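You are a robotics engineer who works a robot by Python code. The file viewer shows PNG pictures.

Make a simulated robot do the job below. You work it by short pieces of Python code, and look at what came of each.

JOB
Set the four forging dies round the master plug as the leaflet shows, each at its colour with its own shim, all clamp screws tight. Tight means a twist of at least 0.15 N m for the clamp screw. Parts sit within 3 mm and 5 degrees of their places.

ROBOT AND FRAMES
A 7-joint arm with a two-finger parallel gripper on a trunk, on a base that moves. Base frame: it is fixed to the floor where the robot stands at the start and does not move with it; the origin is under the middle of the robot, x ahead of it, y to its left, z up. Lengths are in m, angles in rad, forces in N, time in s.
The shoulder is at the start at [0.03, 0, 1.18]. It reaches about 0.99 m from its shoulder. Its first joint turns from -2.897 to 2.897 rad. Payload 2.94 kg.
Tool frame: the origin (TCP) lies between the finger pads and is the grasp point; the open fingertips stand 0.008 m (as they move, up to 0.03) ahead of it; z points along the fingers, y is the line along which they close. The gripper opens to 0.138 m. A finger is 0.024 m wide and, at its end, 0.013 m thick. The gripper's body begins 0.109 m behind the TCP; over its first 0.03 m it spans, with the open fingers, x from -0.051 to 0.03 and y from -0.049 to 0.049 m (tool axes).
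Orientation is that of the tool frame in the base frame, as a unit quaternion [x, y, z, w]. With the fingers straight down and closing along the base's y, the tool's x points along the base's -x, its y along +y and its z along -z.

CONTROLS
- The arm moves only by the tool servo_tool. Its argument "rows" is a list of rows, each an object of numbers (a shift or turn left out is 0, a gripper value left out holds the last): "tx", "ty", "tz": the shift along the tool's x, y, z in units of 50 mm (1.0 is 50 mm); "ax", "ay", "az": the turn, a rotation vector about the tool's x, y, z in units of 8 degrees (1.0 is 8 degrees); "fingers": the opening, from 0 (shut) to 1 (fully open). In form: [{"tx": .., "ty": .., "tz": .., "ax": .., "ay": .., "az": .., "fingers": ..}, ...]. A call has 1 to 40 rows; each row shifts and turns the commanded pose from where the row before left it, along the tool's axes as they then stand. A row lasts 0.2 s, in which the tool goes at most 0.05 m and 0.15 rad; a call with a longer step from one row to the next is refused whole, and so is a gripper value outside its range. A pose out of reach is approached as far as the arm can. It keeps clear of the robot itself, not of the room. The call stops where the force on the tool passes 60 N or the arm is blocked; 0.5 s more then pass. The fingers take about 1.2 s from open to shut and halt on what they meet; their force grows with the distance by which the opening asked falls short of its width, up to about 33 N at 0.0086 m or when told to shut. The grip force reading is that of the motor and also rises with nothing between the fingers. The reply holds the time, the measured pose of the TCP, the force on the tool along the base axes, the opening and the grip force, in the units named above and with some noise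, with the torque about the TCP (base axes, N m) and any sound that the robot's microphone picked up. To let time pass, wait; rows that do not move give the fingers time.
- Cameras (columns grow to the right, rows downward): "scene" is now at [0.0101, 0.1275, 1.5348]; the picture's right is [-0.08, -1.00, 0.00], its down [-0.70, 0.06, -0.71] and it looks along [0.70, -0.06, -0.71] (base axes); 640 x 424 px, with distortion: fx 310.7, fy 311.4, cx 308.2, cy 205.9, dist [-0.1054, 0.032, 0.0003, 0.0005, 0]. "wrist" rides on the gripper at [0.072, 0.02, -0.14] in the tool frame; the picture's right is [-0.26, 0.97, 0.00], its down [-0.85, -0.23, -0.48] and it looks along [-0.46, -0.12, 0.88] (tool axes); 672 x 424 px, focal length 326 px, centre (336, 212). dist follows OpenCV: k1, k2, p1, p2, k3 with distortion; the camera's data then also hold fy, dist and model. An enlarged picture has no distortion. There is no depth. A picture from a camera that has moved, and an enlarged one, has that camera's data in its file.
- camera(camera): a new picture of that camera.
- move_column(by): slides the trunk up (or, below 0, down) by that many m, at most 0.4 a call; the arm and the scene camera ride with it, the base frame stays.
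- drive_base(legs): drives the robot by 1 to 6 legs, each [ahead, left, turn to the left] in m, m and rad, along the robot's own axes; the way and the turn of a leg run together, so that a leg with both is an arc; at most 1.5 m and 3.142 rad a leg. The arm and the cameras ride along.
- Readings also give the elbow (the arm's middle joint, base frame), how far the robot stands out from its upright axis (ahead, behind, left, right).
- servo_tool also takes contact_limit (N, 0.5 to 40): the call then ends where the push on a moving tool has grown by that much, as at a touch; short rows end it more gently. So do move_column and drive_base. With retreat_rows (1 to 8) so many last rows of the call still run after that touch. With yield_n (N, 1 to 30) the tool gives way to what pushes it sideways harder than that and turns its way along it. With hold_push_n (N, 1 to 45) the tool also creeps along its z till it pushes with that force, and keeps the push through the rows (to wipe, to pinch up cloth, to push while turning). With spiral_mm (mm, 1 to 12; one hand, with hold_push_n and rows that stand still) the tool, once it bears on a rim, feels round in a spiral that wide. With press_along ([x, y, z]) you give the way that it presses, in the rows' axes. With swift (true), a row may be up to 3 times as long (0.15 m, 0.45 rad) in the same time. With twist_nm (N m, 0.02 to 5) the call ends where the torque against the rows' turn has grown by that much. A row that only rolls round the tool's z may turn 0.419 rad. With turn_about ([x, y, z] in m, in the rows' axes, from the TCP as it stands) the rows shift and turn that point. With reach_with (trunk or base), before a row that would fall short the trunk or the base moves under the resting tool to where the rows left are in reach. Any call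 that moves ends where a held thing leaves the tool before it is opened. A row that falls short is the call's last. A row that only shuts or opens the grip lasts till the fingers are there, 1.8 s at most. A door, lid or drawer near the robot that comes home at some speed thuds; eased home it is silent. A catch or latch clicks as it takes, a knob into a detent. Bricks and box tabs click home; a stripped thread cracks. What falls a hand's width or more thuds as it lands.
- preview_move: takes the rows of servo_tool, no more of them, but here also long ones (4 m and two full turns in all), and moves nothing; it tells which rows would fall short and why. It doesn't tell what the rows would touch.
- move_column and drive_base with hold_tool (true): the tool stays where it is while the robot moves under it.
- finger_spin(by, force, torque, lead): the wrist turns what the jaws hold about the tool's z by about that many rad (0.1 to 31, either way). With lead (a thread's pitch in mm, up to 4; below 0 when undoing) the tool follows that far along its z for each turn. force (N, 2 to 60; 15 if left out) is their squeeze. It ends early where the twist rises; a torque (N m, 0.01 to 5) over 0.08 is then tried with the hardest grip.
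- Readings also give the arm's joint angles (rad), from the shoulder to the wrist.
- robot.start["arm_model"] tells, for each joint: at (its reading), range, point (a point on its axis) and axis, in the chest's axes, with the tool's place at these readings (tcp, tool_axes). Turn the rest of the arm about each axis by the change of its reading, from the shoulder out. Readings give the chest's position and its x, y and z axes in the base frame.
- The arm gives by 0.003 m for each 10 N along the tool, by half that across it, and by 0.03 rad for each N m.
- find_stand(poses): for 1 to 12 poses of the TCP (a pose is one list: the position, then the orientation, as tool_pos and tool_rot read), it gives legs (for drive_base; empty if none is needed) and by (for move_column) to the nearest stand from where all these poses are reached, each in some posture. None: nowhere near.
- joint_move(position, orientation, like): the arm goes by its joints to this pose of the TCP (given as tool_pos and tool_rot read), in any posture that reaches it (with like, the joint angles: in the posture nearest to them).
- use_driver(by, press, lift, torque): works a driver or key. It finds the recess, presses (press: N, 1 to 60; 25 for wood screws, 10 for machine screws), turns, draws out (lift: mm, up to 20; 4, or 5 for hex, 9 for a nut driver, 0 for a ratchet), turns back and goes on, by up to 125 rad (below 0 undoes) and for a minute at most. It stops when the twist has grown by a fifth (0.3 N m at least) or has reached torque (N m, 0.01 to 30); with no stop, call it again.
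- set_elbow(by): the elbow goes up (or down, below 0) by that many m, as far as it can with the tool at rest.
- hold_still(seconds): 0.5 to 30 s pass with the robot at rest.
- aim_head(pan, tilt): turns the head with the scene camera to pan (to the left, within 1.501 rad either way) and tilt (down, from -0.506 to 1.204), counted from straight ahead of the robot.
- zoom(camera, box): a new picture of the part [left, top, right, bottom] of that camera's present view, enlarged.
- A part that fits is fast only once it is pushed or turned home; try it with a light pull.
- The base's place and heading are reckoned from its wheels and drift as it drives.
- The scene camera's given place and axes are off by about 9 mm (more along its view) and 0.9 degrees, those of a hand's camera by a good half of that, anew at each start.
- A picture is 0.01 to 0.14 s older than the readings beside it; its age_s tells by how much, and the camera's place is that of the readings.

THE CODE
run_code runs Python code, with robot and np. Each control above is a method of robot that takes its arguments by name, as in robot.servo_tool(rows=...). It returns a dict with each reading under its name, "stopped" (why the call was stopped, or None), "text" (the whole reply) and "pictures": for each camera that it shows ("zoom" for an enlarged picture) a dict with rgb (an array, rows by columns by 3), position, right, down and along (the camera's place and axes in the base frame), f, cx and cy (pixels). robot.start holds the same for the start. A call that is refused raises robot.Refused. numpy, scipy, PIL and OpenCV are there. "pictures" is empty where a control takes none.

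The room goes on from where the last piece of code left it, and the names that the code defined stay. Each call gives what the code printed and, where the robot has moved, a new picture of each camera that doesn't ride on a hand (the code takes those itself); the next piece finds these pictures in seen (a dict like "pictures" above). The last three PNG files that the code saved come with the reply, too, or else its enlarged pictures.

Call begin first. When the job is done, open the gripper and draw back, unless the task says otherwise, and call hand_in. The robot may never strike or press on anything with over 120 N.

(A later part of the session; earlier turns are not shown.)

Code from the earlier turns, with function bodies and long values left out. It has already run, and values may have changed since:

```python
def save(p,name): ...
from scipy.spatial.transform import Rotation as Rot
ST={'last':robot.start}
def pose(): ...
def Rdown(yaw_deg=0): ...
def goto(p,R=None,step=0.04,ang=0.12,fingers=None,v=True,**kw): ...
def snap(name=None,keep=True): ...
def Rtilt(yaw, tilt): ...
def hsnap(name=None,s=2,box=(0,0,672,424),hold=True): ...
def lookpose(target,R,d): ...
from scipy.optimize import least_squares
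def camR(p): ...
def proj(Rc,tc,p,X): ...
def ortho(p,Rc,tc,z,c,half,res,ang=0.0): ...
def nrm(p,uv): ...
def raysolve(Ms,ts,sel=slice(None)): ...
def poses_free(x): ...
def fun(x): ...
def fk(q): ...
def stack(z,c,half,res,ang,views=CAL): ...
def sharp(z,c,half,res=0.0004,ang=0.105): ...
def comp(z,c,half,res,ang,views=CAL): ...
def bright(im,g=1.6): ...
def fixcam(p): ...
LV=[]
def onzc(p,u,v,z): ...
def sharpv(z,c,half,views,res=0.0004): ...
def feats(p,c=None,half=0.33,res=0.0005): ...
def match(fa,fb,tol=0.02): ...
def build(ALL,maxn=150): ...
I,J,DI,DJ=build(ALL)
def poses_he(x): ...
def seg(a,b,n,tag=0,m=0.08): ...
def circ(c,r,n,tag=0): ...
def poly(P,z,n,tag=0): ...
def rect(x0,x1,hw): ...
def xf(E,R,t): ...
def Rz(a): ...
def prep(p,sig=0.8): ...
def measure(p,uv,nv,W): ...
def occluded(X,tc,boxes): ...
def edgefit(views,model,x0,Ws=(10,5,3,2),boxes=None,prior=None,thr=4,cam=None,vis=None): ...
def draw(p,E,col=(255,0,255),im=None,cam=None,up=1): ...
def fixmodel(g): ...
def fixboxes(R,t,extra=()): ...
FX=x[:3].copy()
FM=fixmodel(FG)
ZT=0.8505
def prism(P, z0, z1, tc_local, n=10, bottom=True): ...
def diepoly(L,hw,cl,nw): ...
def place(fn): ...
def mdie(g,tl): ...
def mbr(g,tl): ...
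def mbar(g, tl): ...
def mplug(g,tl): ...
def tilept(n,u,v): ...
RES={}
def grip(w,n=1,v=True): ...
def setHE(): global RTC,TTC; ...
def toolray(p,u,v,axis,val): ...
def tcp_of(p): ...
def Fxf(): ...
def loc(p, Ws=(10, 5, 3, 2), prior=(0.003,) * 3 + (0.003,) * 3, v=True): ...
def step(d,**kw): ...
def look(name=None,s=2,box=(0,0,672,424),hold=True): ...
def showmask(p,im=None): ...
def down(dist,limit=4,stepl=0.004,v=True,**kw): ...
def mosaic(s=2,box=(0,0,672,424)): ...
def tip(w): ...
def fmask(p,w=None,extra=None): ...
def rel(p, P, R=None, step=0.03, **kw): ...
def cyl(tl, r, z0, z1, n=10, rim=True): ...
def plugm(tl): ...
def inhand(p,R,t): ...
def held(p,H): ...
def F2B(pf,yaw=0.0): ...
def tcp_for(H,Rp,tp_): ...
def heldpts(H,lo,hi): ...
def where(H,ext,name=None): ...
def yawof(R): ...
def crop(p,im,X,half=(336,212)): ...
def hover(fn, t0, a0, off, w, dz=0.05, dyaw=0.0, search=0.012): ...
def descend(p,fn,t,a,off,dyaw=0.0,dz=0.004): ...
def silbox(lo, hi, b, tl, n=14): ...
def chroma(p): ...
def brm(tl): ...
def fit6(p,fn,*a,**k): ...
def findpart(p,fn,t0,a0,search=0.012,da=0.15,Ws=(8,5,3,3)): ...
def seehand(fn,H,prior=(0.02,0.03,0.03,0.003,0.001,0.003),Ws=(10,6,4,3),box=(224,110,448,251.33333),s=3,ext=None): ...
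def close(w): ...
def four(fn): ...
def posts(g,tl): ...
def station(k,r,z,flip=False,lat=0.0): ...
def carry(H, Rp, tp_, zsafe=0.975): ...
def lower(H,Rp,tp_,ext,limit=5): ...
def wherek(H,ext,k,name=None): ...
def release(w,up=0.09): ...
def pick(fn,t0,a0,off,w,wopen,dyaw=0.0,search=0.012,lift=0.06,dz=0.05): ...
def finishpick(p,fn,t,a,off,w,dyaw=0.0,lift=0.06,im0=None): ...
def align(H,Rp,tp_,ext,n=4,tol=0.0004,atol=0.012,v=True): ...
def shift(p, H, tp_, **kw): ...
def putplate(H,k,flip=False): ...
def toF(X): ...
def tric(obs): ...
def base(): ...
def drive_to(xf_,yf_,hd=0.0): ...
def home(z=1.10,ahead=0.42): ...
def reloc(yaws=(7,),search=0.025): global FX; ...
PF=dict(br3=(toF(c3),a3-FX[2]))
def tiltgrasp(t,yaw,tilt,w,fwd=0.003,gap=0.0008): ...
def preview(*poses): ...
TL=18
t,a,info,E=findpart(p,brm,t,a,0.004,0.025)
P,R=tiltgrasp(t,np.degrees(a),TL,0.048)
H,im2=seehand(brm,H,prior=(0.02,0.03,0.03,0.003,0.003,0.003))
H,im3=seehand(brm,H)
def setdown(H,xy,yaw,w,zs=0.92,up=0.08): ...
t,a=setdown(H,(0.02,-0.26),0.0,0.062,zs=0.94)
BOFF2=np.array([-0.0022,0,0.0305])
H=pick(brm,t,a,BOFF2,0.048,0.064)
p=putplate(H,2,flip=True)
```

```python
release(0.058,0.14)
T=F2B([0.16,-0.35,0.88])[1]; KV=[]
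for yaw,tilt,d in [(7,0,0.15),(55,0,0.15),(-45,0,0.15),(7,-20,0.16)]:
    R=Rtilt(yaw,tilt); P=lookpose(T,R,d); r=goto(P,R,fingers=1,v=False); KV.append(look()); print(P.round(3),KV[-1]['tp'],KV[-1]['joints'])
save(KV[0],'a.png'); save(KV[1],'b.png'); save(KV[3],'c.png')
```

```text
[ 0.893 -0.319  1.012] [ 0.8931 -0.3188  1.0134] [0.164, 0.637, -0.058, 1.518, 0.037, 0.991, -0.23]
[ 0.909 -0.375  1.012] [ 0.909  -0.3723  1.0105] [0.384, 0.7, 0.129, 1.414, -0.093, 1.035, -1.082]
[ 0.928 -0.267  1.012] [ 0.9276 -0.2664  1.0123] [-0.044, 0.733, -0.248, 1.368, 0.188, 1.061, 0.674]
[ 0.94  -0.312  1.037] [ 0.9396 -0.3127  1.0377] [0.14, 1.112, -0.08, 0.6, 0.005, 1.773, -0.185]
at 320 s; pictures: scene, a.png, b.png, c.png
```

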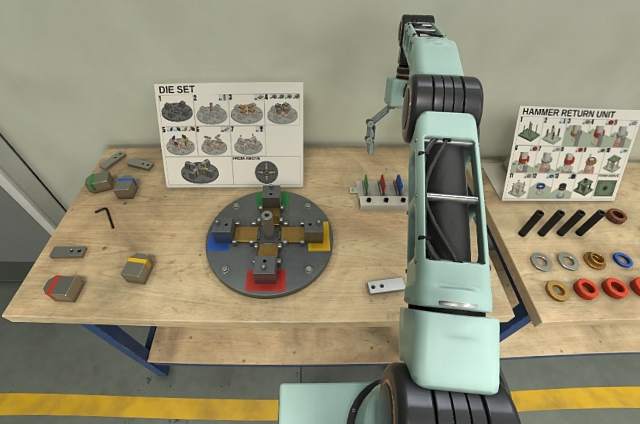

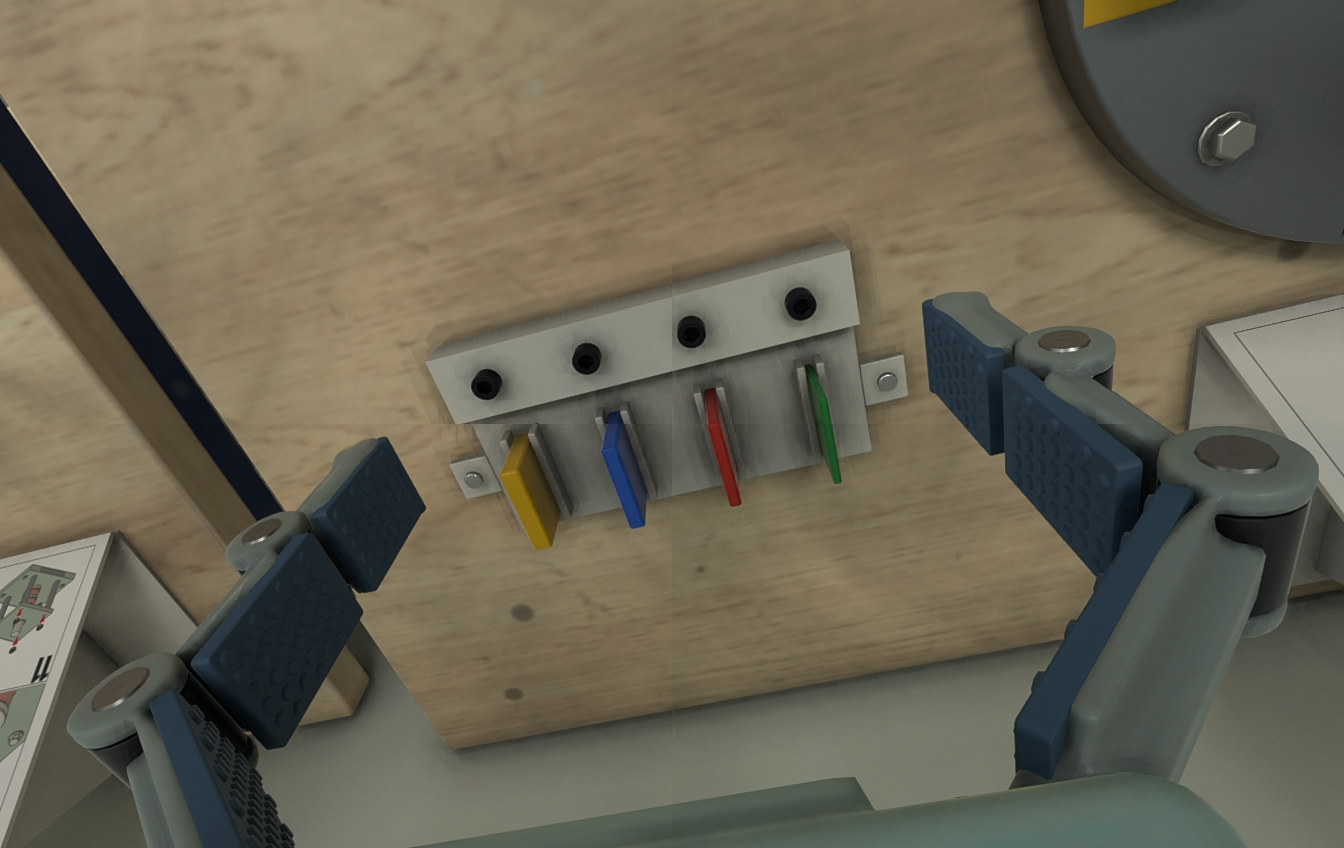

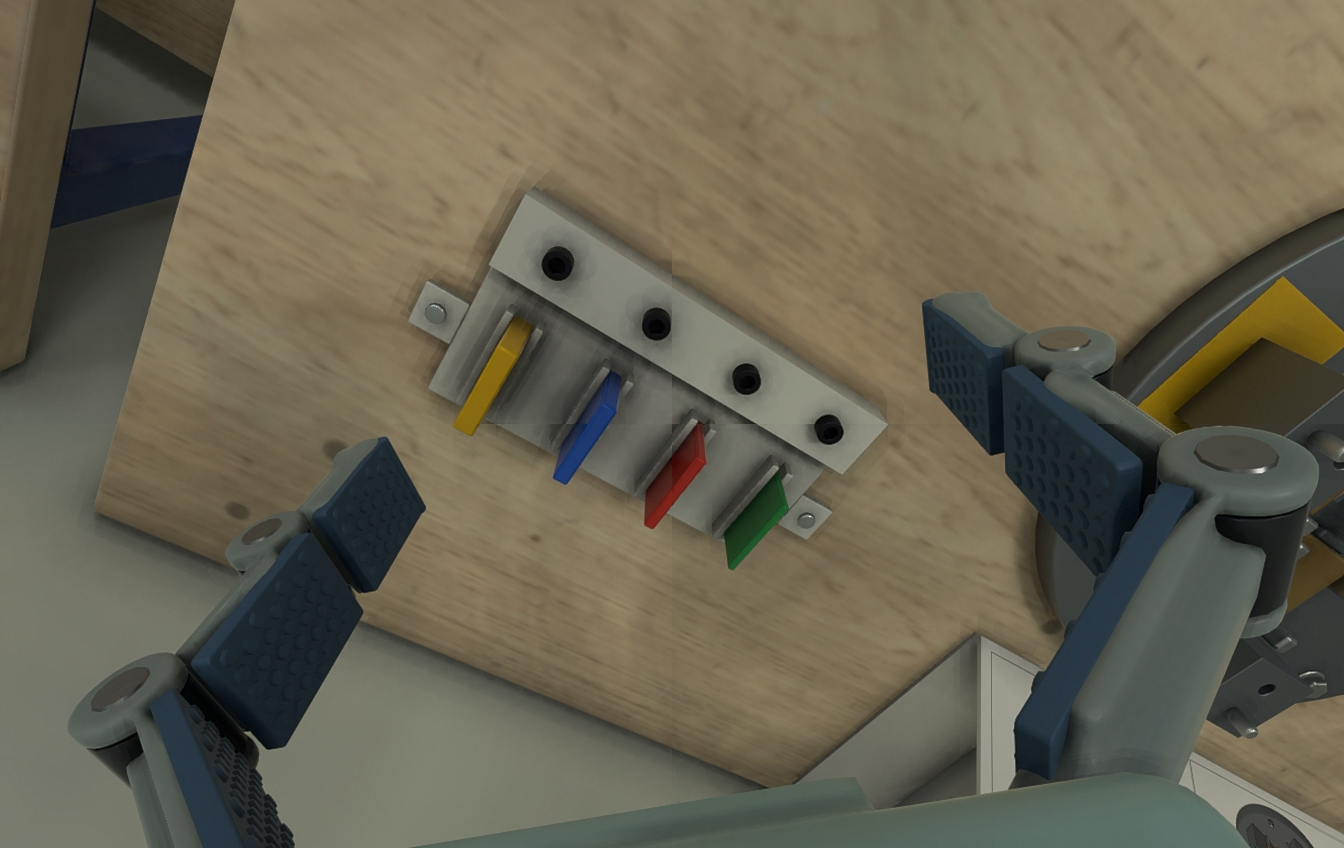

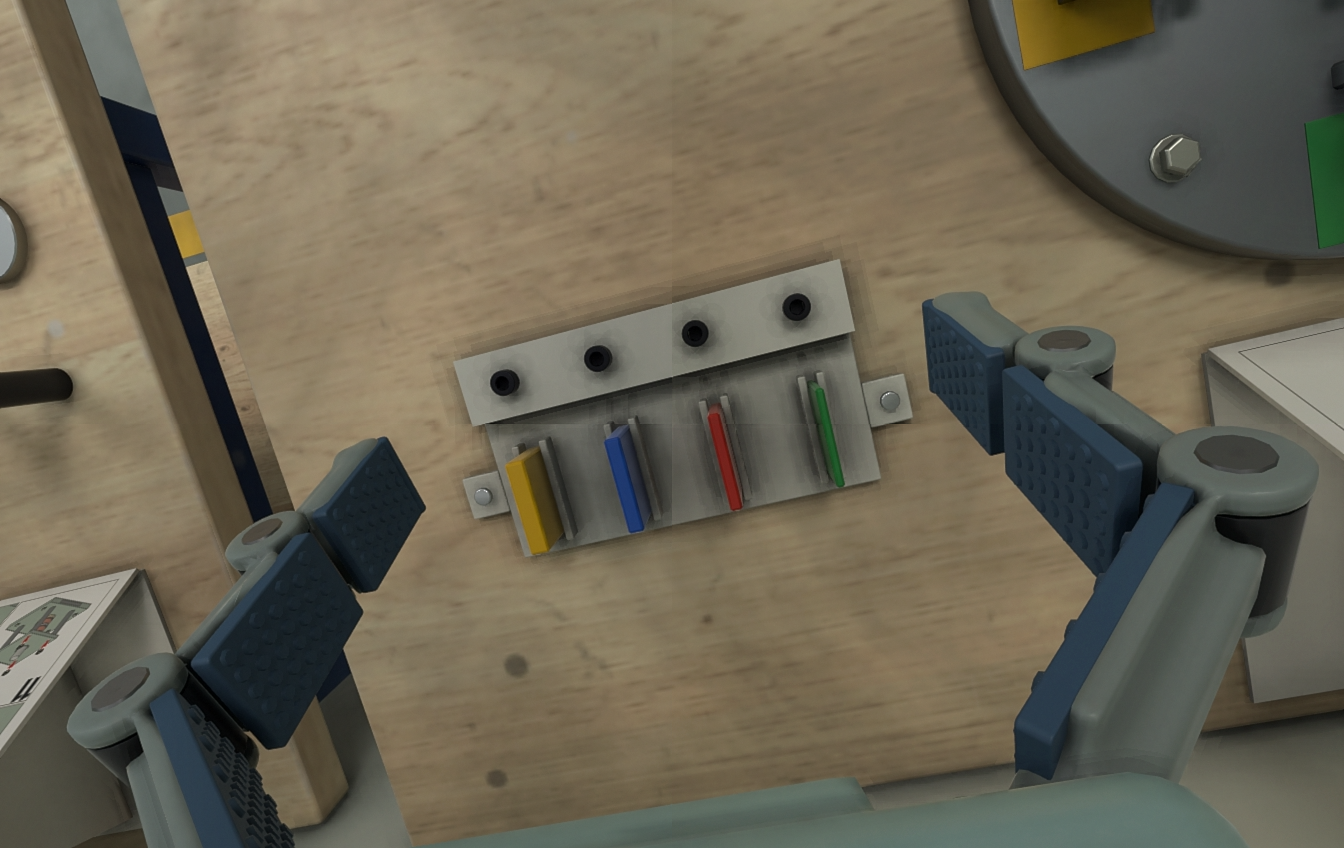

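```python
def adjust(vs):
    global I,J,DI,DJ
    for p in vs: p['fe']=feats(p)
    I,J,DI,DJ=build(vs,400); n=len(vs); M0=np.array([p['Rc'].as_matrix() for p in vs]); t0=np.array([p['tc'] for p in vs])
    d,X,s=raysolve(M0,t0); sel=np.where((abs(d)<0.004)&(s>0.1)&(s<0.8))[0]; on=(abs(X[sel,2]-ZT)<0.006)
    def ps(x):
        e=x.reshape(n,6); return np.array([Rot.from_rotvec(e[i,:3]).as_matrix()@M0[i] for i in range(n)]),t0+e[:,3:]
    def f(x):
        d,X,s=raysolve(*ps(x),sel); r=d/s*653/0.7; rz=(X[on,2]-ZT)/0.002; r=np.r_[r,rz]; e=x.reshape(n,6)
        return np.r_[np.sign(r)*np.sqrt(np.log1p(r*r))*0.5,(e[:,:3]/0.0015).ravel(),(e[:,3:]/0.0006).ravel()]
    x=least_squares(f,np.zeros(6*n),x_scale=0.001,max_nfev=30).x; Ms,ts=ps(x)
    for i,p in enumerate(vs): p['Rc']=Rot.from_matrix(Ms[i]); p['tc']=ts[i]
    print('adjust',len(sel),np.median(abs(raysolve(Ms,ts,sel)[0]))*1000,abs(x).max())
adjust(KV)
SH={}
for n,y0,th in (('green',-0.2745,0.004),('red',-0.3245,0.006),('blue',-0.3745,0.008),('yellow',-0.4245,0.010)):
    R,t=F2B([0.185,y0,0]); 
    fn=lambda g,tl:silbox((-g[0],-g[1]/2,g[2]),(g[0],g[1]/2,g[3]),0.001,tl)
    def fn2(g,tl):
        E=fn(g,tl); E[E[:,2]<0.869,6]=-1; return E
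    x,info=edgefit([chroma(q) for q in KV],place(fn2),[t[0],t[1],FX[2],0.023,th,0.8545,0.8935],Ws=(8,5,3,2),prior=[1,1,1,1,1,1e-4,1]); SH[n]=x; print(n,toF([x[0],x[1],0]).round(4),round(x[2]-FX[2],4),x[3:].round(4),info)
SC=[]
for y0 in (-0.274,-0.324,-0.374,-0.424):
    t=F2B([0.121,y0,0])[1]
    def fn3(g,tl):
        E=cyl(tl,g[0],g[1],g[2],4); a=np.arctan2(tl[1],tl[0])+np.pi+np.linspace(-1.2,1.2,12); r=g[0]-0.0003
        return np.vstack([E,np.c_[r*np.cos(a),r*np.sin(a),np.full(12,g[2]),-np.sin(a),np.cos(a),np.zeros(12),np.ones(12)]])
    x,info=edgefit(KV,place(fn3),[t[0],t[1],0,0.0065,0.871,0.879],Ws=(6,4,3,2),prior=[1,1,1e-4,1,1,1]); SC.append(x); print(toF([x[0],x[1],0]).round(4),x[3:].round(4),info)
ims=[]
for p in KV:
    im=None
    for x in SH.values(): im=draw(p,place(fn2)(x,p),im=im)
    for x in SC: im=draw(p,place(fn3)(x,p),im=im)
    ims.append(crop(p,im,T))
save(np.vstack([np.hstack(ims[:2]),np.hstack(ims[2:])]),'a.png')
```

```text
adjust 2388 0.12250028861658373 0.0009630002985261748
green [ 0.1825 -0.2746  0.    ] 0.0008 [0.0233 0.0034 0.8545 0.8942] {'n': 90, 'med': 0.09, 'inl': 0.99}
red [ 0.1826 -0.3246  0.    ] -0.0041 [0.0234 0.0052 0.8545 0.8944] {'n': 72, 'med': 0.09, 'inl': 0.94}
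blue [ 0.1823 -0.3745  0.    ] -0.0001 [0.0235 0.0073 0.8545 0.8943] {'n': 83, 'med': 0.11, 'inl': 1.0}
yellow [ 0.1829 -0.4248  0.    ] 0.0092 [0.0229 0.0101 0.8545 0.893 ] {'n': 57, 'med': 0.13, 'inl': 0.91}
[ 0.1207 -0.2744  0.    ] [0.0063 0.8707 0.8785] {'n': 94, 'med': 0.07, 'inl': 1.0}
[ 0.1206 -0.3245  0.    ] [0.0063 0.8707 0.8786] {'n': 117, 'med': 0.07, 'inl': 1.0}
[ 0.1206 -0.3744  0.    ] [0.0063 0.8706 0.8785] {'n': 106, 'med': 0.07, 'inl': 1.0}
[ 0.1205 -0.4244  0.    ] [0.0063 0.8707 0.8783] {'n': 108, 'med': 0.07, 'inl': 1.0}
at 320 s; pictures: a.png
```

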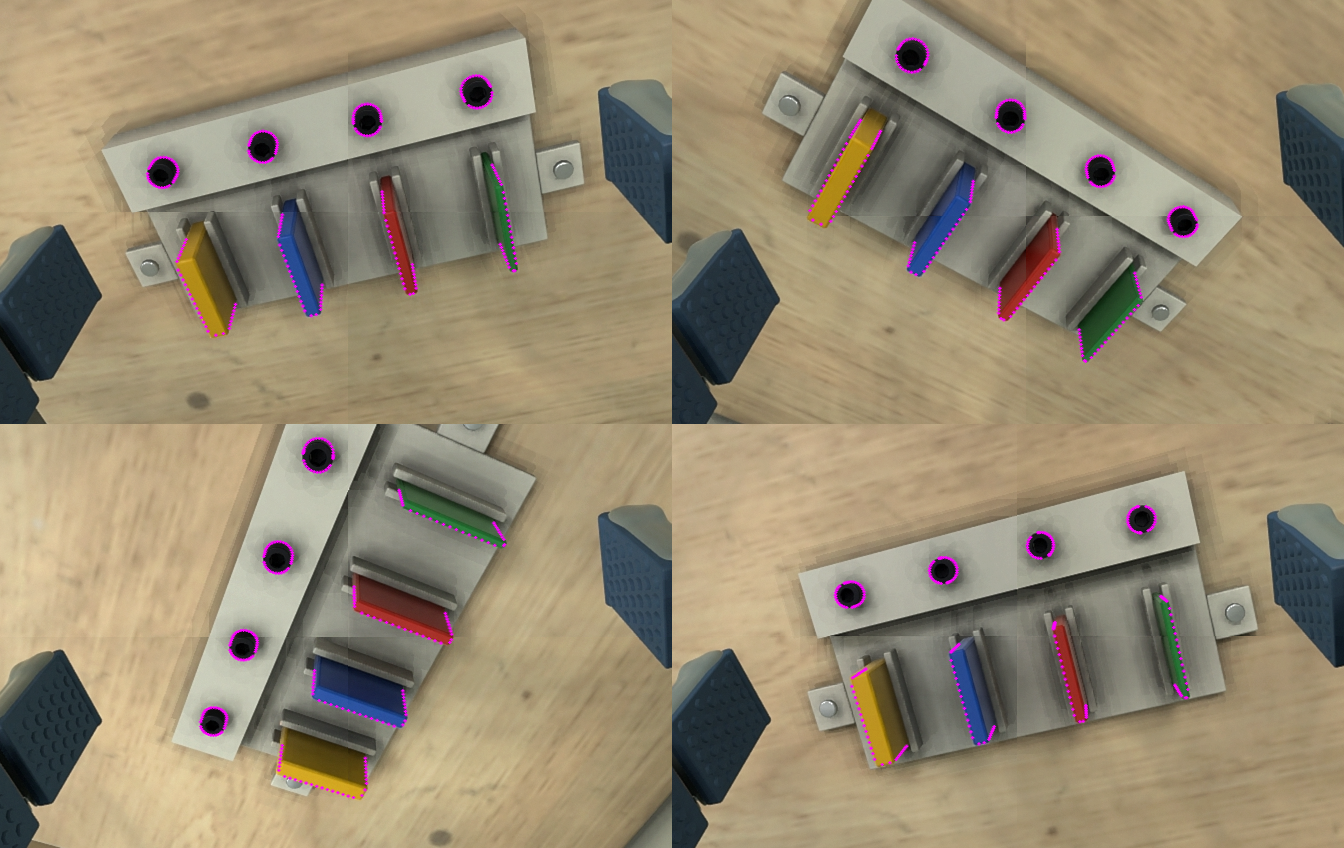

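```python
SHF={n:toF([x[0],x[1],0]) for n,x in SH.items()}; SCF=[toF([x[0],x[1],0]) for x in SC]
home(); drive_to(-0.482,0.38)
p=reloc((7,-30)); print('robot in F',toF(np.r_[base()[0],0]).round(3),ST['last']['joint angles'])
T=F2B([0.22,0.51,0.87])[1]; GV=[]
goto(F2B([0.0,0.4,1.06])[1],Rdown(7),v=False)
for yaw,tilt,d in [(7,0,0.17),(50,0,0.17),(-35,0,0.17),(7,14,0.19)]:
    R=Rtilt(yaw,tilt); P=lookpose(T,R,d); r=goto(P,R,fingers=1,v=False); GV.append(look()); print(toF(P).round(3),(GV[-1]['tp']-P).round(3),GV[-1]['joints'])
save(GV[0],'a.png'); save(GV[1],'b.png'); save(GV[2],'c.png')
```

```text
drive [-0.005  0.596  0.   ] None head pan, tilt: [0.0, 0.85]
robot in F [-0.485  0.367  0.   ] 0.12624040394022554
fixture moved by [-0.6 -4.4 -0.4] {'n': 577, 'med': 0.76, 'inl': 0.57}
loc [-0.12 -1.33  2.   -1.09 -0.66 -0.09] {'n': 271, 'med': 0.11, 'inl': 0.94}
robot in F [-0.484  0.371  0.   ] [0.339, 0.456, -0.382, 1.724, 0.19, 0.998, -0.134]
[0.142 0.531 1.019] [-0.001 -0.003 -0.002] [-0.286, 0.808, -0.058, 1.19, 0.045, 1.145, 0.229]
[0.148 0.472 1.019] [0.001 0.003 0.002] [-0.103, 0.792, 0.101, 1.213, -0.075, 1.14, -0.541]
[0.176 0.578 1.019] [-0.001 -0.001  0.001] [-0.387, 0.976, -0.187, 0.878, 0.164, 1.304, 0.976]
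[0.095 0.534 1.011] [ 0.001 -0.    -0.002] [-0.408, 0.552, -0.119, 1.709, -0.03, 0.651, 0.339]
at 347 s; pictures: scene, a.png, b.png, c.png
```

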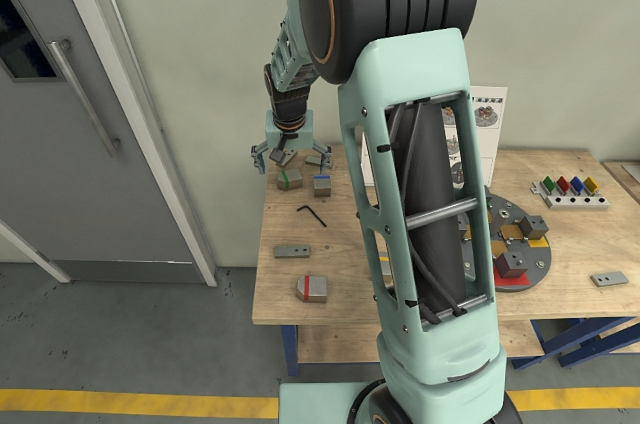

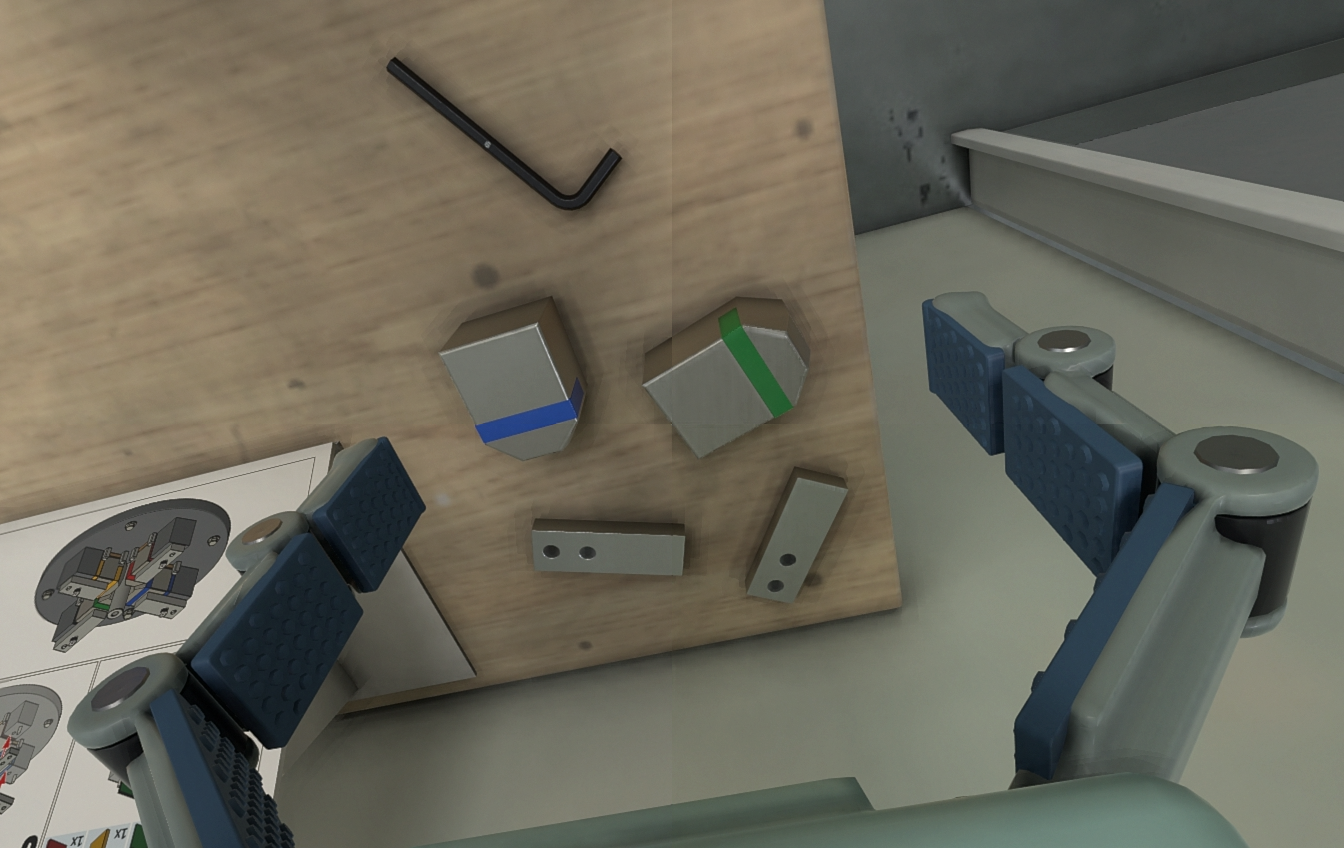

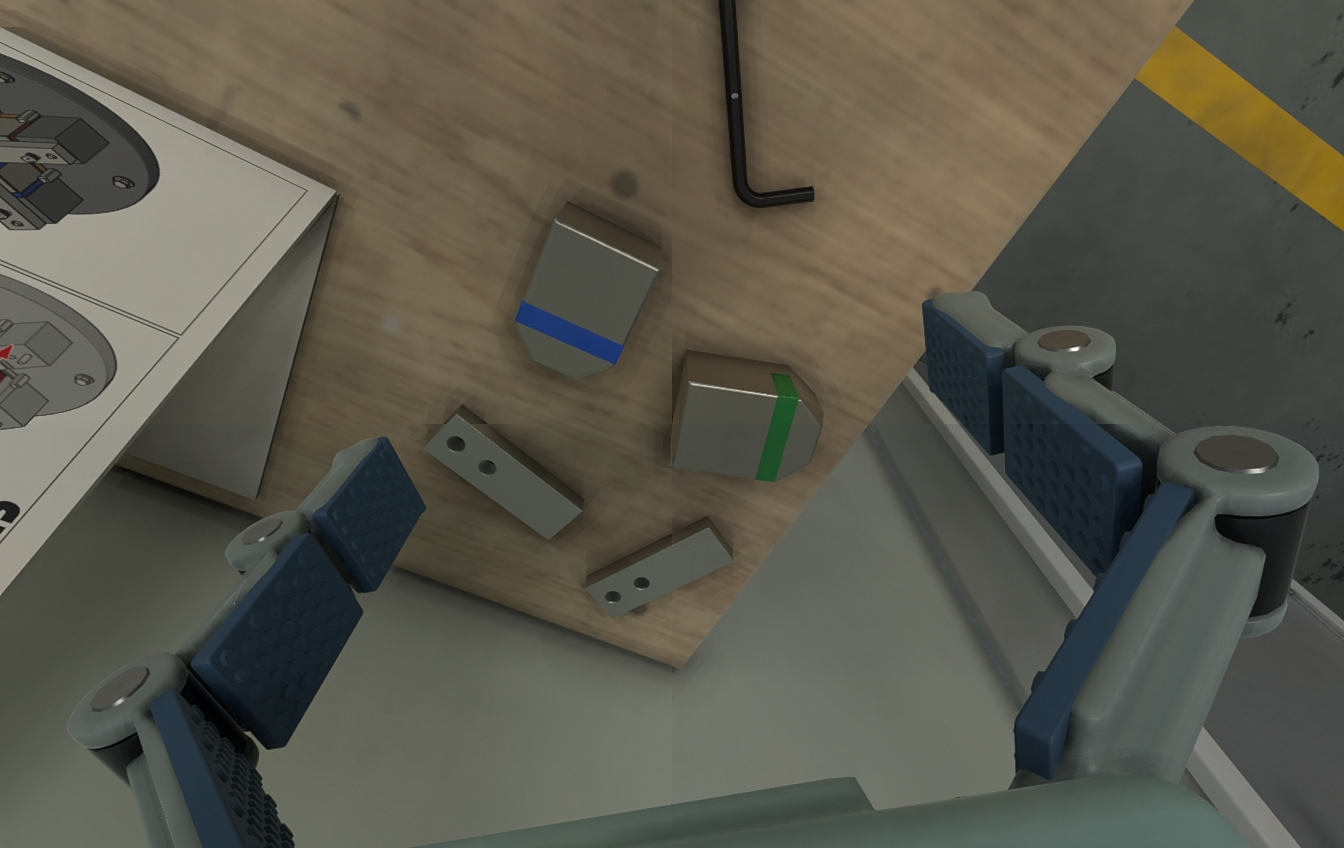

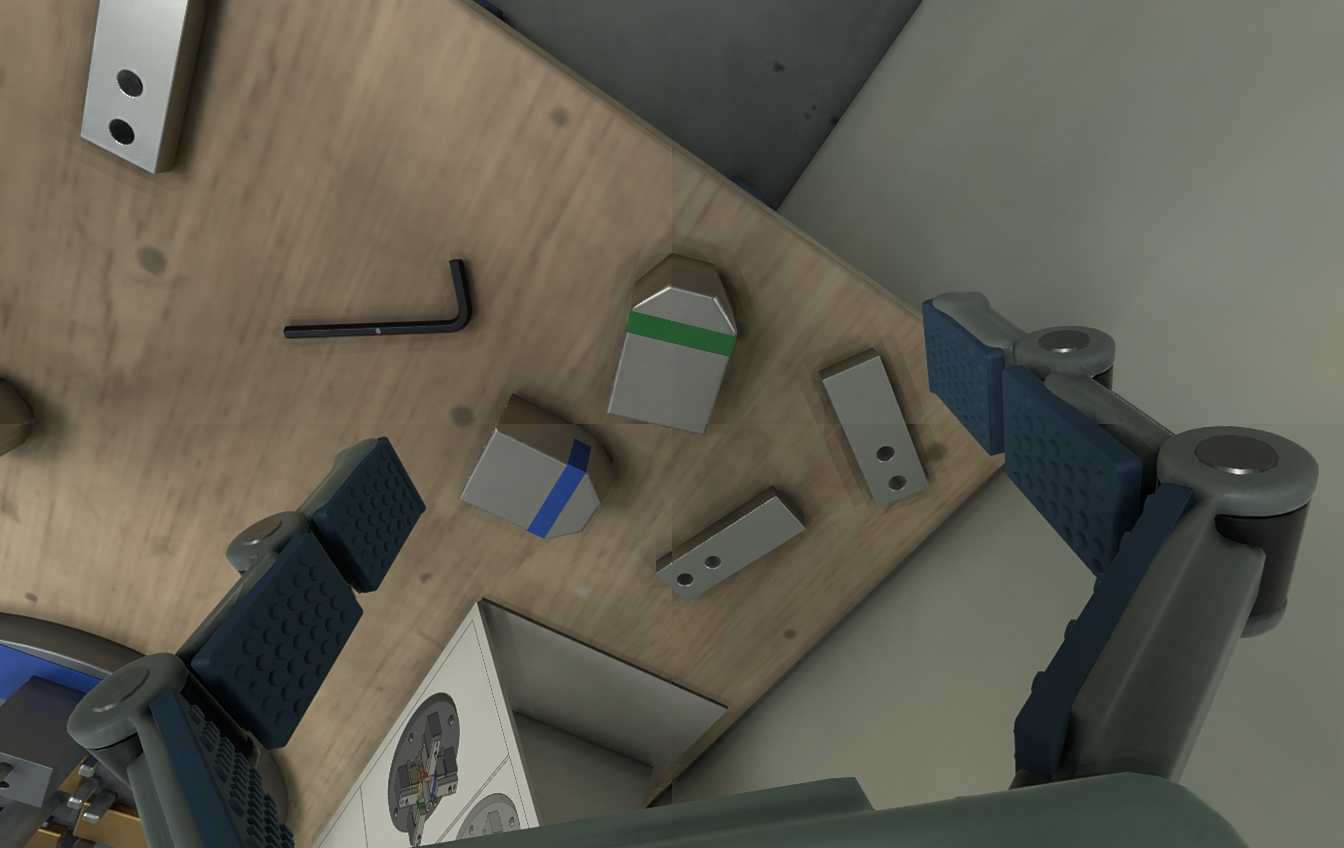

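```python
adjust(GV)
def zoomat(X,s=6):
    p=fixcam(robot.camera(camera='wrist')['pictures']['wrist']); u,v=proj(p['Rc'],p['tc'],p,X)[0]; w,h=672/s,424/s
    u=np.clip(u,w/2,672-w/2); v=np.clip(v,h/2,424-h/2)
    q=fixcam(robot.zoom(camera='wrist',box=[u-w/2,v-h/2,u+w/2,v+h/2])['pictures']['zoom']); q['opening']=ST['last']['opening']; fmask(q); return q
cg=onzc(GV[0],730,385,0.89); cb=onzc(GV[0],515,395,0.89); print(toF(cg),toF(cb))
q1=zoomat(cg-[0,0,0.02],5)
R=Rtilt(-60,0); goto(lookpose(cg-[0,0,0.02],R,0.11),R); q2=zoomat(cg-[0,0,0.02],4); print(ST['last']['joint angles'])
save(np.hstack([bright(q1['rgb'],1.5),bright(q2['rgb'],1.5)]),'a.png')
```

```text
adjust 1632 0.20530923452458166 0.001780577036606368
[0.19884642 0.54723814 0.89      ] [0.17806087 0.45062381 0.89      ]
t 349.0 pos [0.8793, 0.6118, 0.9677] rot [0.499, 0.867, 0.003, -0.001] F [0.2, -0.2, 0.4] M [-0.01, -0.02, 0.0] open 0.1376 grip 0.2 stopped None
[-0.435, 1.127, -0.291, 0.749, 0.278, 1.292, 1.4]
at 349 s; pictures: scene, a.png
```

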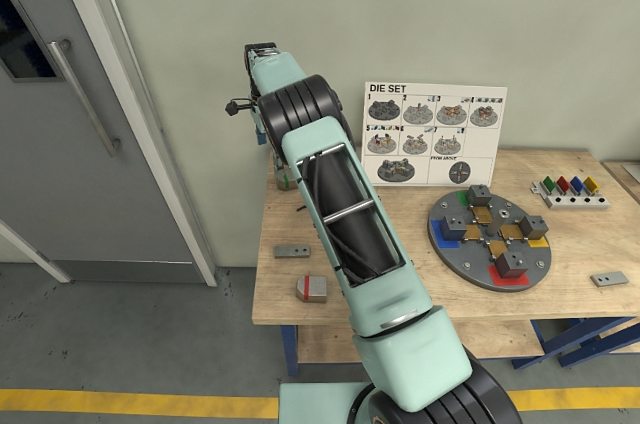

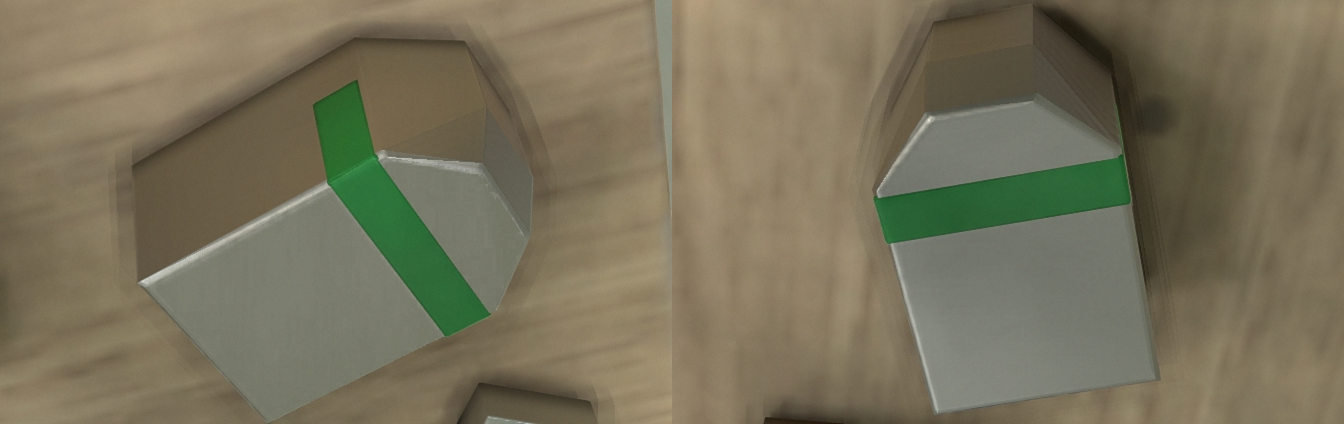

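```python
def diegen(L,hw,cl,nw,h,ds,zm,s0,s1,tl,z0=0.0,b=0.0005):
    Pb=np.array(diepoly(L,hw,cl,nw)); Pt=np.array(diepoly(L-ds-b,hw-b,cl-ds-b,nw-0.0005)); Pt[[0,5],0]=b
    out=[poly(Pt,z0+h,10,1),seg((s0,-hw,z0+h),(s0,hw,z0+h),14,4),seg((s1,-hw,z0+h),(s1,hw,z0+h),14,4)]
    fr=[]
    for i in range(6):
        a_,b_=Pb[i],Pb[(i+1)%6]; nn=np.array([b_[1]-a_[1],a_[0]-b_[0]]); nn/=np.linalg.norm(nn); fr.append(nn@(tl[:2]-a_))
    for i in range(6):
        a_,b_=Pb[i],Pb[(i+1)%6]
        out.append(seg([*a_,z0+0.0003],[*b_,z0+0.0003],10,2 if fr[i]>0.03 else -1))
        out.append(seg([*a_,z0],[*a_,z0+(zm if i in(2,3) else h)],5,3 if max(fr[i],fr[i-1])>0.03 else -1,m=0.2))
    out.append(seg((L,-nw,z0+zm),(L,nw,z0+zm),8,5 if fr[2]>-0.02 else -1))
    for s in (-1,1):
        for sx in (s0,s1): out.append(seg((sx,s*hw,z0+0.02),(sx,s*hw,z0+h),5,4 if s*tl[1]-hw>0.03 else -1,m=0.15))
    return np.vstack(out)
q1['Rc'],q1['tc']=GV[3]['Rc'],GV[3]['tc']
def init2(p,back,nose):
    a_=onzc(p,*back,0.8905); b_=onzc(p,*nose,0.8905); d=b_-a_; return a_[0],a_[1],np.arctan2(d[1],d[0])
fd=lambda g,tl:diegen(*g,tl,z0=ZT)
DIE={}
for n,vs,x0,L in [('green',GV+[q1],init2(GV[0],(673,422),(797,353)),0.073),('blue',GV,init2(GV[0],(490,340),(541,456)),0.069),('red',LV,RES['red'][1][:3],0.071),('yellow',LV,RES['yel'][1][:3],0.067)]:
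    x0=list(x0)+[L,0.024,0.019,0.011,0.040,0.006,0.024,L-0.0305,L-0.0205]
    x,info=edgefit(vs,place(fd),x0,Ws=(8,5,3,2),prior=[1,1,1,1,0.001,0.002,0.001,0.001,0.002,0.004,1,1]); DIE[n]=x; print(n,x[:3].round(4),(x[3:]*1000).round(2),info)
save(np.vstack([np.hstack([draw(q1,place(fd)(DIE['green'],q1)),crop(GV[2],draw(GV[2],np.vstack([place(fd)(DIE[n],GV[2]) for n in('green','blue')])),(cg+cb)/2)]),
  np.hstack([crop(p,draw(p,np.vstack([place(fd)(DIE[n],p) for n in('red','yellow')])),[0.58,0.38,0.87]) for p in (LV[3],LV[1])])]),'a.png')
```

```text
green [0.9076 0.5323 2.0117] [71.57 24.14 17.91 10.75 39.38  4.11 22.2  42.12 52.19] {'n': 466, 'med': 0.16, 'inl': 0.89}
blue [0.8536 0.458  0.1569] [70.75 23.88 20.55 11.68 39.53  7.45 24.   38.69 48.63] {'n': 318, 'med': 0.15, 'inl': 0.93}
red [0.5482 0.4264 1.6509] [69.38 23.88 17.92 10.51 40.17  4.41 24.   40.14 50.11] {'n': 319, 'med': 0.16, 'inl': 0.85}
yellow [0.5938 0.2981 0.0058] [65.81 23.64 17.69 10.14 38.99  4.87 24.   36.52 46.32] {'n': 376, 'med': 0.17, 'inl': 0.91}
at 349 s; pictures: a.png
```

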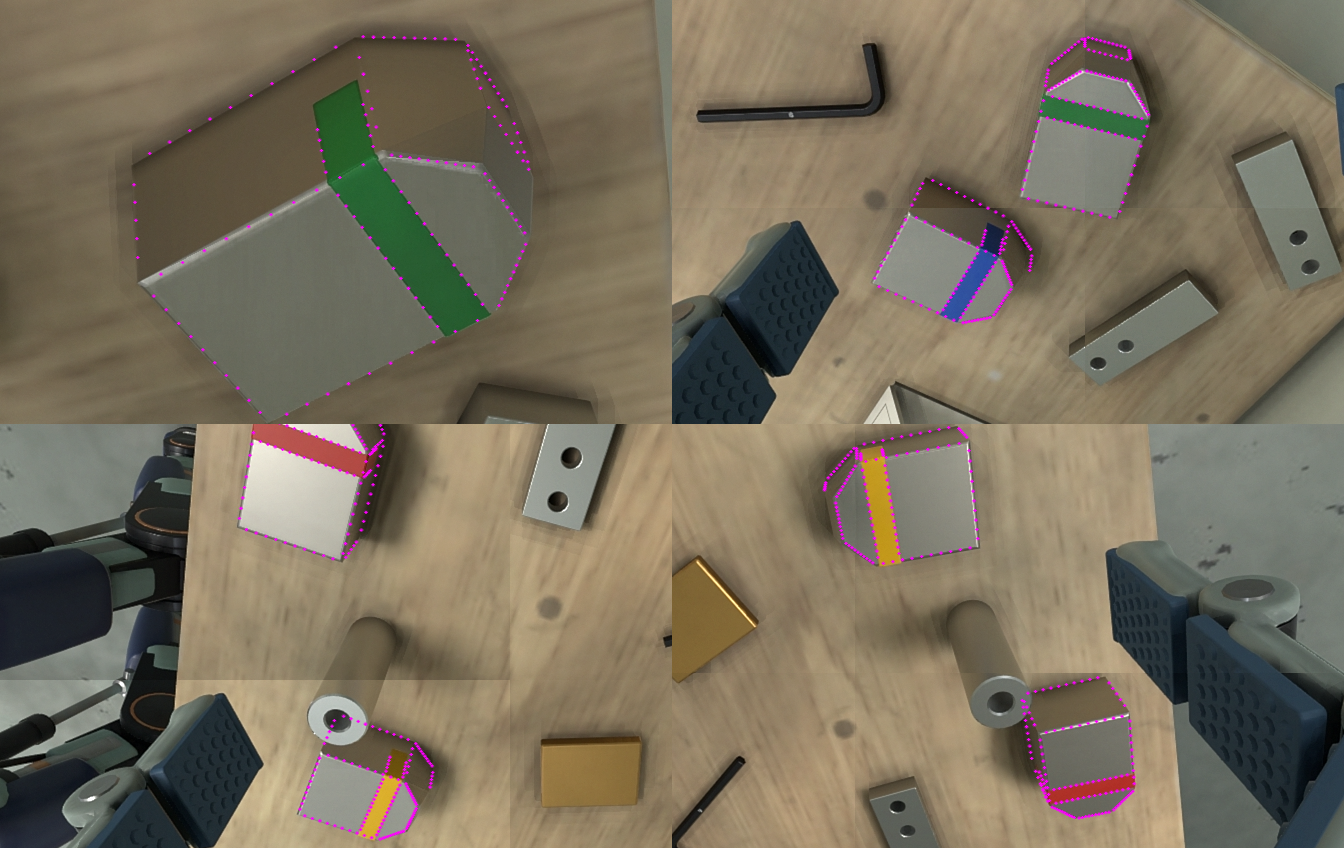

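```python
DL=dict(green=0.0717,red=0.0697,blue=0.0678,yellow=0.0658); DK=dict(green=0,blue=1,red=2,yellow=3)
def diem(n):
    L=DL[n]
    def fn(tl):
        E=diegen(L,0.0239,0.018,0.0106,0.0398,0.0043,0.030,L-0.0295,L-0.0195,tl); E[E[:,6]==5,6]=-1; return E
    return fn
def dext(n): return ((-0.001,-0.025,0),(DL[n]+0.001,0.025,0.041))
def doff(n): return np.array([DL[n]/2-0.002,0,0.040-0.024+0.029])
for n in ('green','blue'): PF[n]=(toF([*DIE[n][:2],ZT]),DIE[n][2]-FX[2])
PF['yellow']=PF['yel']
def partB(n): R,t=F2B(*PF[n]); return t,yawof(R)
goto(pose()[0]+[-0.05,-0.02,0.05]); goto(F2B([0.12,0.46,1.03])[1],Rdown(9))
n='blue'; H=pick(diem(n),*partB(n),doff(n),0.048,0.062,dz=0.045,search=0.006,lift=0.05); print(ST['last']['mean force'],ST['last']['moment'])
```

```text
t 349.9 pos [0.8278, 0.5911, 1.0184] rot [0.498, 0.867, 0.006, 0.0] F [-0.2, -0.1, 0.4] M [-0.04, 0.01, -0.01] open 0.1376 grip 0.1 stopped None
t 352.3 pos [0.8208, 0.4664, 1.0307] rot [-0.078, 0.997, 0.0, -0.001] F [-0.5, 0.3, 0.2] M [-0.01, -0.04, 0.02] open 0.1376 grip 0.1 stopped None
part [0.8535 0.4589 0.8505] 8.81 {'n': 71, 'med': 0.52, 'inl': 0.77, 'dz': np.float64(0.08)} moved [-0.1  0.9  0. ]
part [0.8538 0.4572 0.8505] 8.79 {'n': 80, 'med': 0.42, 'inl': 0.68, 'dz': np.float64(-0.12)} tcp err [ 0.7 -1.4  3.3]
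t 359.7 pos [0.8831, 0.4617, 0.8976] rot [-0.079, 0.997, 0.003, 0.001] F [1.8, 0.9, 0.0] M [-0.02, 0.15, -0.01] open 0.0482 grip 32.5 stopped None
in hand mm [30.32  0.42 46.6 ] rv [-0.     -0.0047 -0.0008] {'n': 59, 'med': 0.1, 'inl': 0.97}
t 362.6 pos [0.882, 0.4624, 0.9457] rot [-0.079, 0.997, 0.003, 0.0] F [-0.1, -0.4, -9.5] M [0.01, 0.03, -0.01] open 0.0482 grip 32.0 stopped None
in hand mm [30.2   0.39 46.8 ] rv [-0.002  -0.0057 -0.0011] {'n': 58, 'med': 0.09, 'inl': 0.97}
[-0.29, -0.25, -9.16] [-0.01, 0.01, -0.02]
at 363 s; pictures: scene, a.png
```

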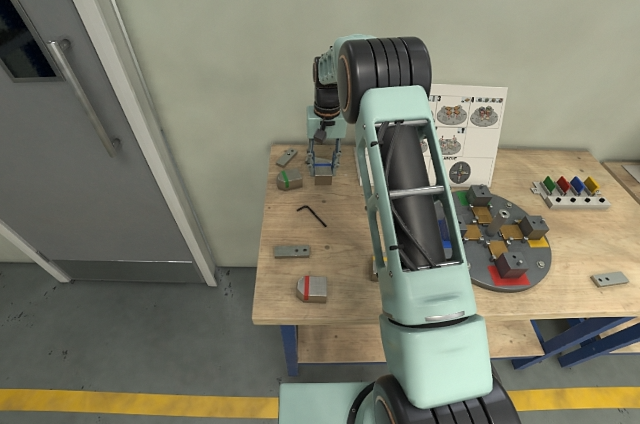

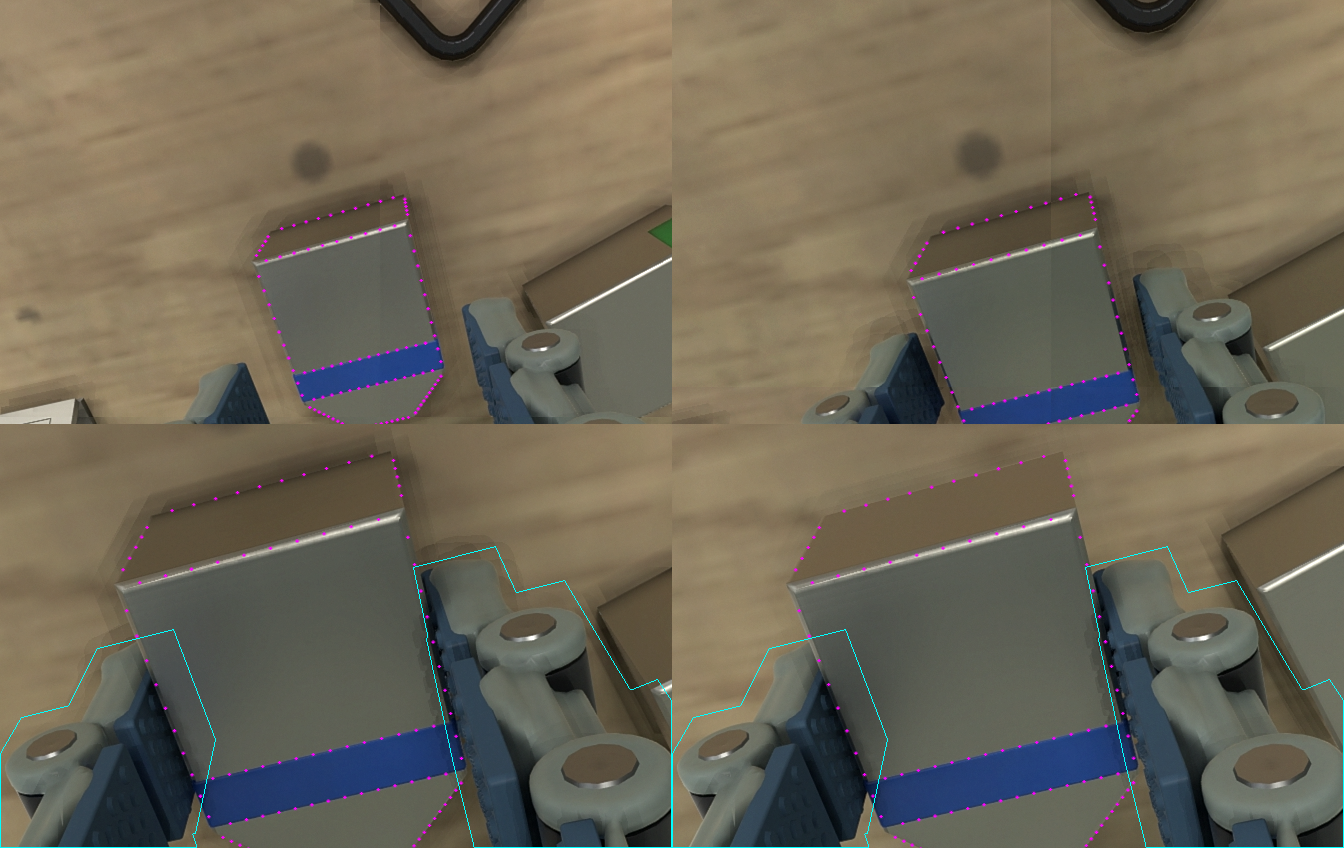

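```python
def putdie1(H,n):
    k=DK[n]; L=DL[n]; ext=dext(n); rm=0.013+L+min((0.078-L)/2,0.004)
    carry(H,*station(k,rm,0.9,True),zsafe=0.975)
    p=align(H,*station(k,rm,0.962,True),ext,n=2,tol=0.001)
    shift(p,H,station(k,rm,0.8935)[1],contact_limit=5,step=0.01)
    p=align(H,*station(k,rm-0.0005,0.8925,True),ext,n=3,tol=0.0006,atol=0.008)
    return p
def putdie2(p,H,n,gap=0.0008):
    k=DK[n]; L=DL[n]; ext=dext(n); rf=0.013+gap+L
    shift(p,H,station(k,rf+0.001,0.8815)[1],contact_limit=4,step=0.003)
    p=align(H,*station(k,rf,0.881,True),ext,n=3,tol=0.0004)
    shift(p,H,station(k,rf,0.873)[1],contact_limit=8,step=0.002)
    return wherek(H,ext,k,'a.png')
goto(F2B([0.10,0.43,1.02])[1],v=False)
p=putdie1(H,n); save(showmask(p,draw(p,xf(FM,*Fxf()))),'a.png')
```

```text
err mm [-0.54 -0.67 14.55] rad [-0.0053  0.0009  0.0024] {'n': 203, 'med': 0.16, 'inl': 0.97} [-0.6 -0.8 -0.5]
err mm [-0.29  0.23 -1.28] rad [-0.0055  0.0006  0.0025] {'n': 224, 'med': 0.18, 'inl': 0.93} [-0.2  0.7 -0.3]
err mm [-1.83  0.6  -0.04] rad [-0.0067 -0.0013  0.0034] {'n': 179, 'med': 0.19, 'inl': 0.92} [-0.6  0.7  1. ]
err mm [ 0.44 -0.05  0.09] rad [ 0.0024  0.0014 -0.0056] {'n': 201, 'med': 0.2, 'inl': 0.87} [ 0.4 -0.5  1.1]
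at 374 s; pictures: scene, a.png
```

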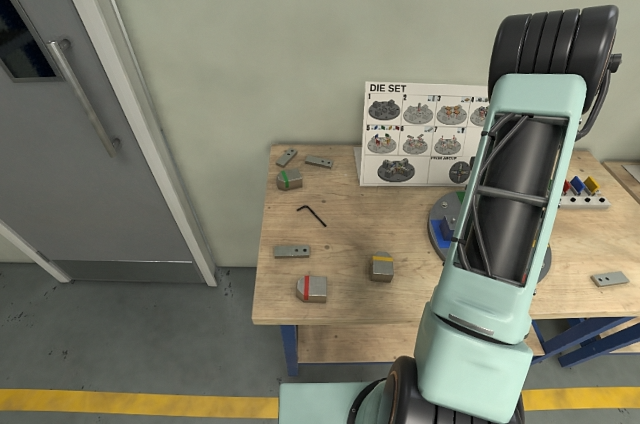

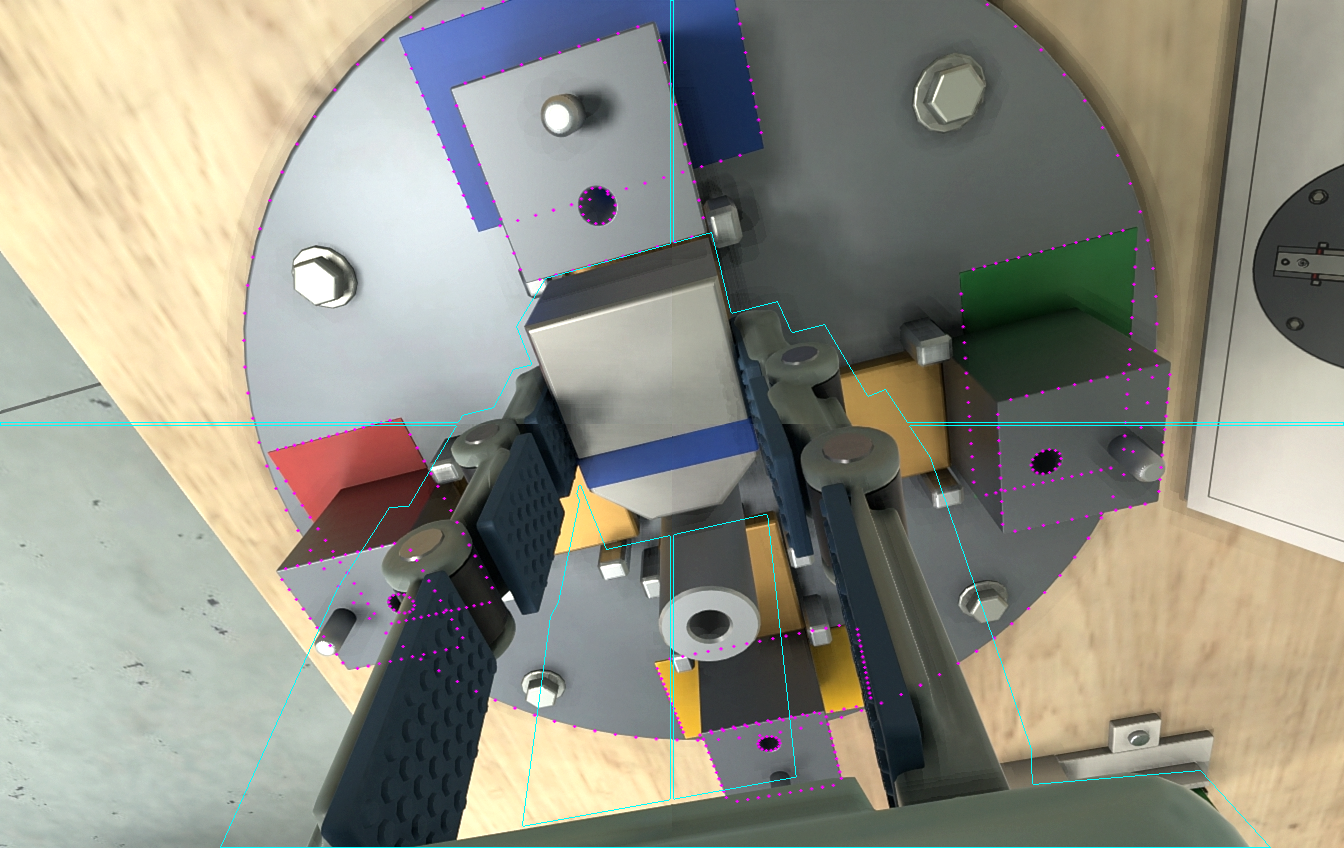

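```python
H2,im=seehand(diem(n),H,Ws=(5,3,3))
p=putdie2(p,H,n)
```

```text
in hand mm [30.57  0.36 46.25] rv [ 0.0005 -0.0024  0.0003] {'n': 51, 'med': 0.06, 'inl': 0.96}
err mm [-0.63  0.    0.58] rad [ 0.0029 -0.0012 -0.0048] {'n': 186, 'med': 0.21, 'inl': 0.85} [ 2.  -0.2  0.2]
err mm [-0.48 -0.01  0.41] rad [ 0.0024 -0.0014 -0.0047] {'n': 172, 'med': 0.2, 'inl': 0.85} [ 2.  -0.1  0.2]
err mm [-0.12  0.05  0.01] rad [ 0.0024  0.0016 -0.0056] {'n': 165, 'med': 0.2, 'inl': 0.86} [0.3 1.2 0.4]
STOP stopped in row 5: the force on the tool changed by as much as was asked; the commanded pose now lies on the row's line, as far along as the tool got
part r,lat,z mm [81.95, -0.08, 878.98] rv [-0.0033, -0.0008, 3.1362] {'n': 185, 'med': 0.2, 'inl': 0.87} F [-0.1, 0.64, -7.28] M [-0.01, -0.02, 0.03]
at 381 s; pictures: scene, a.png
```

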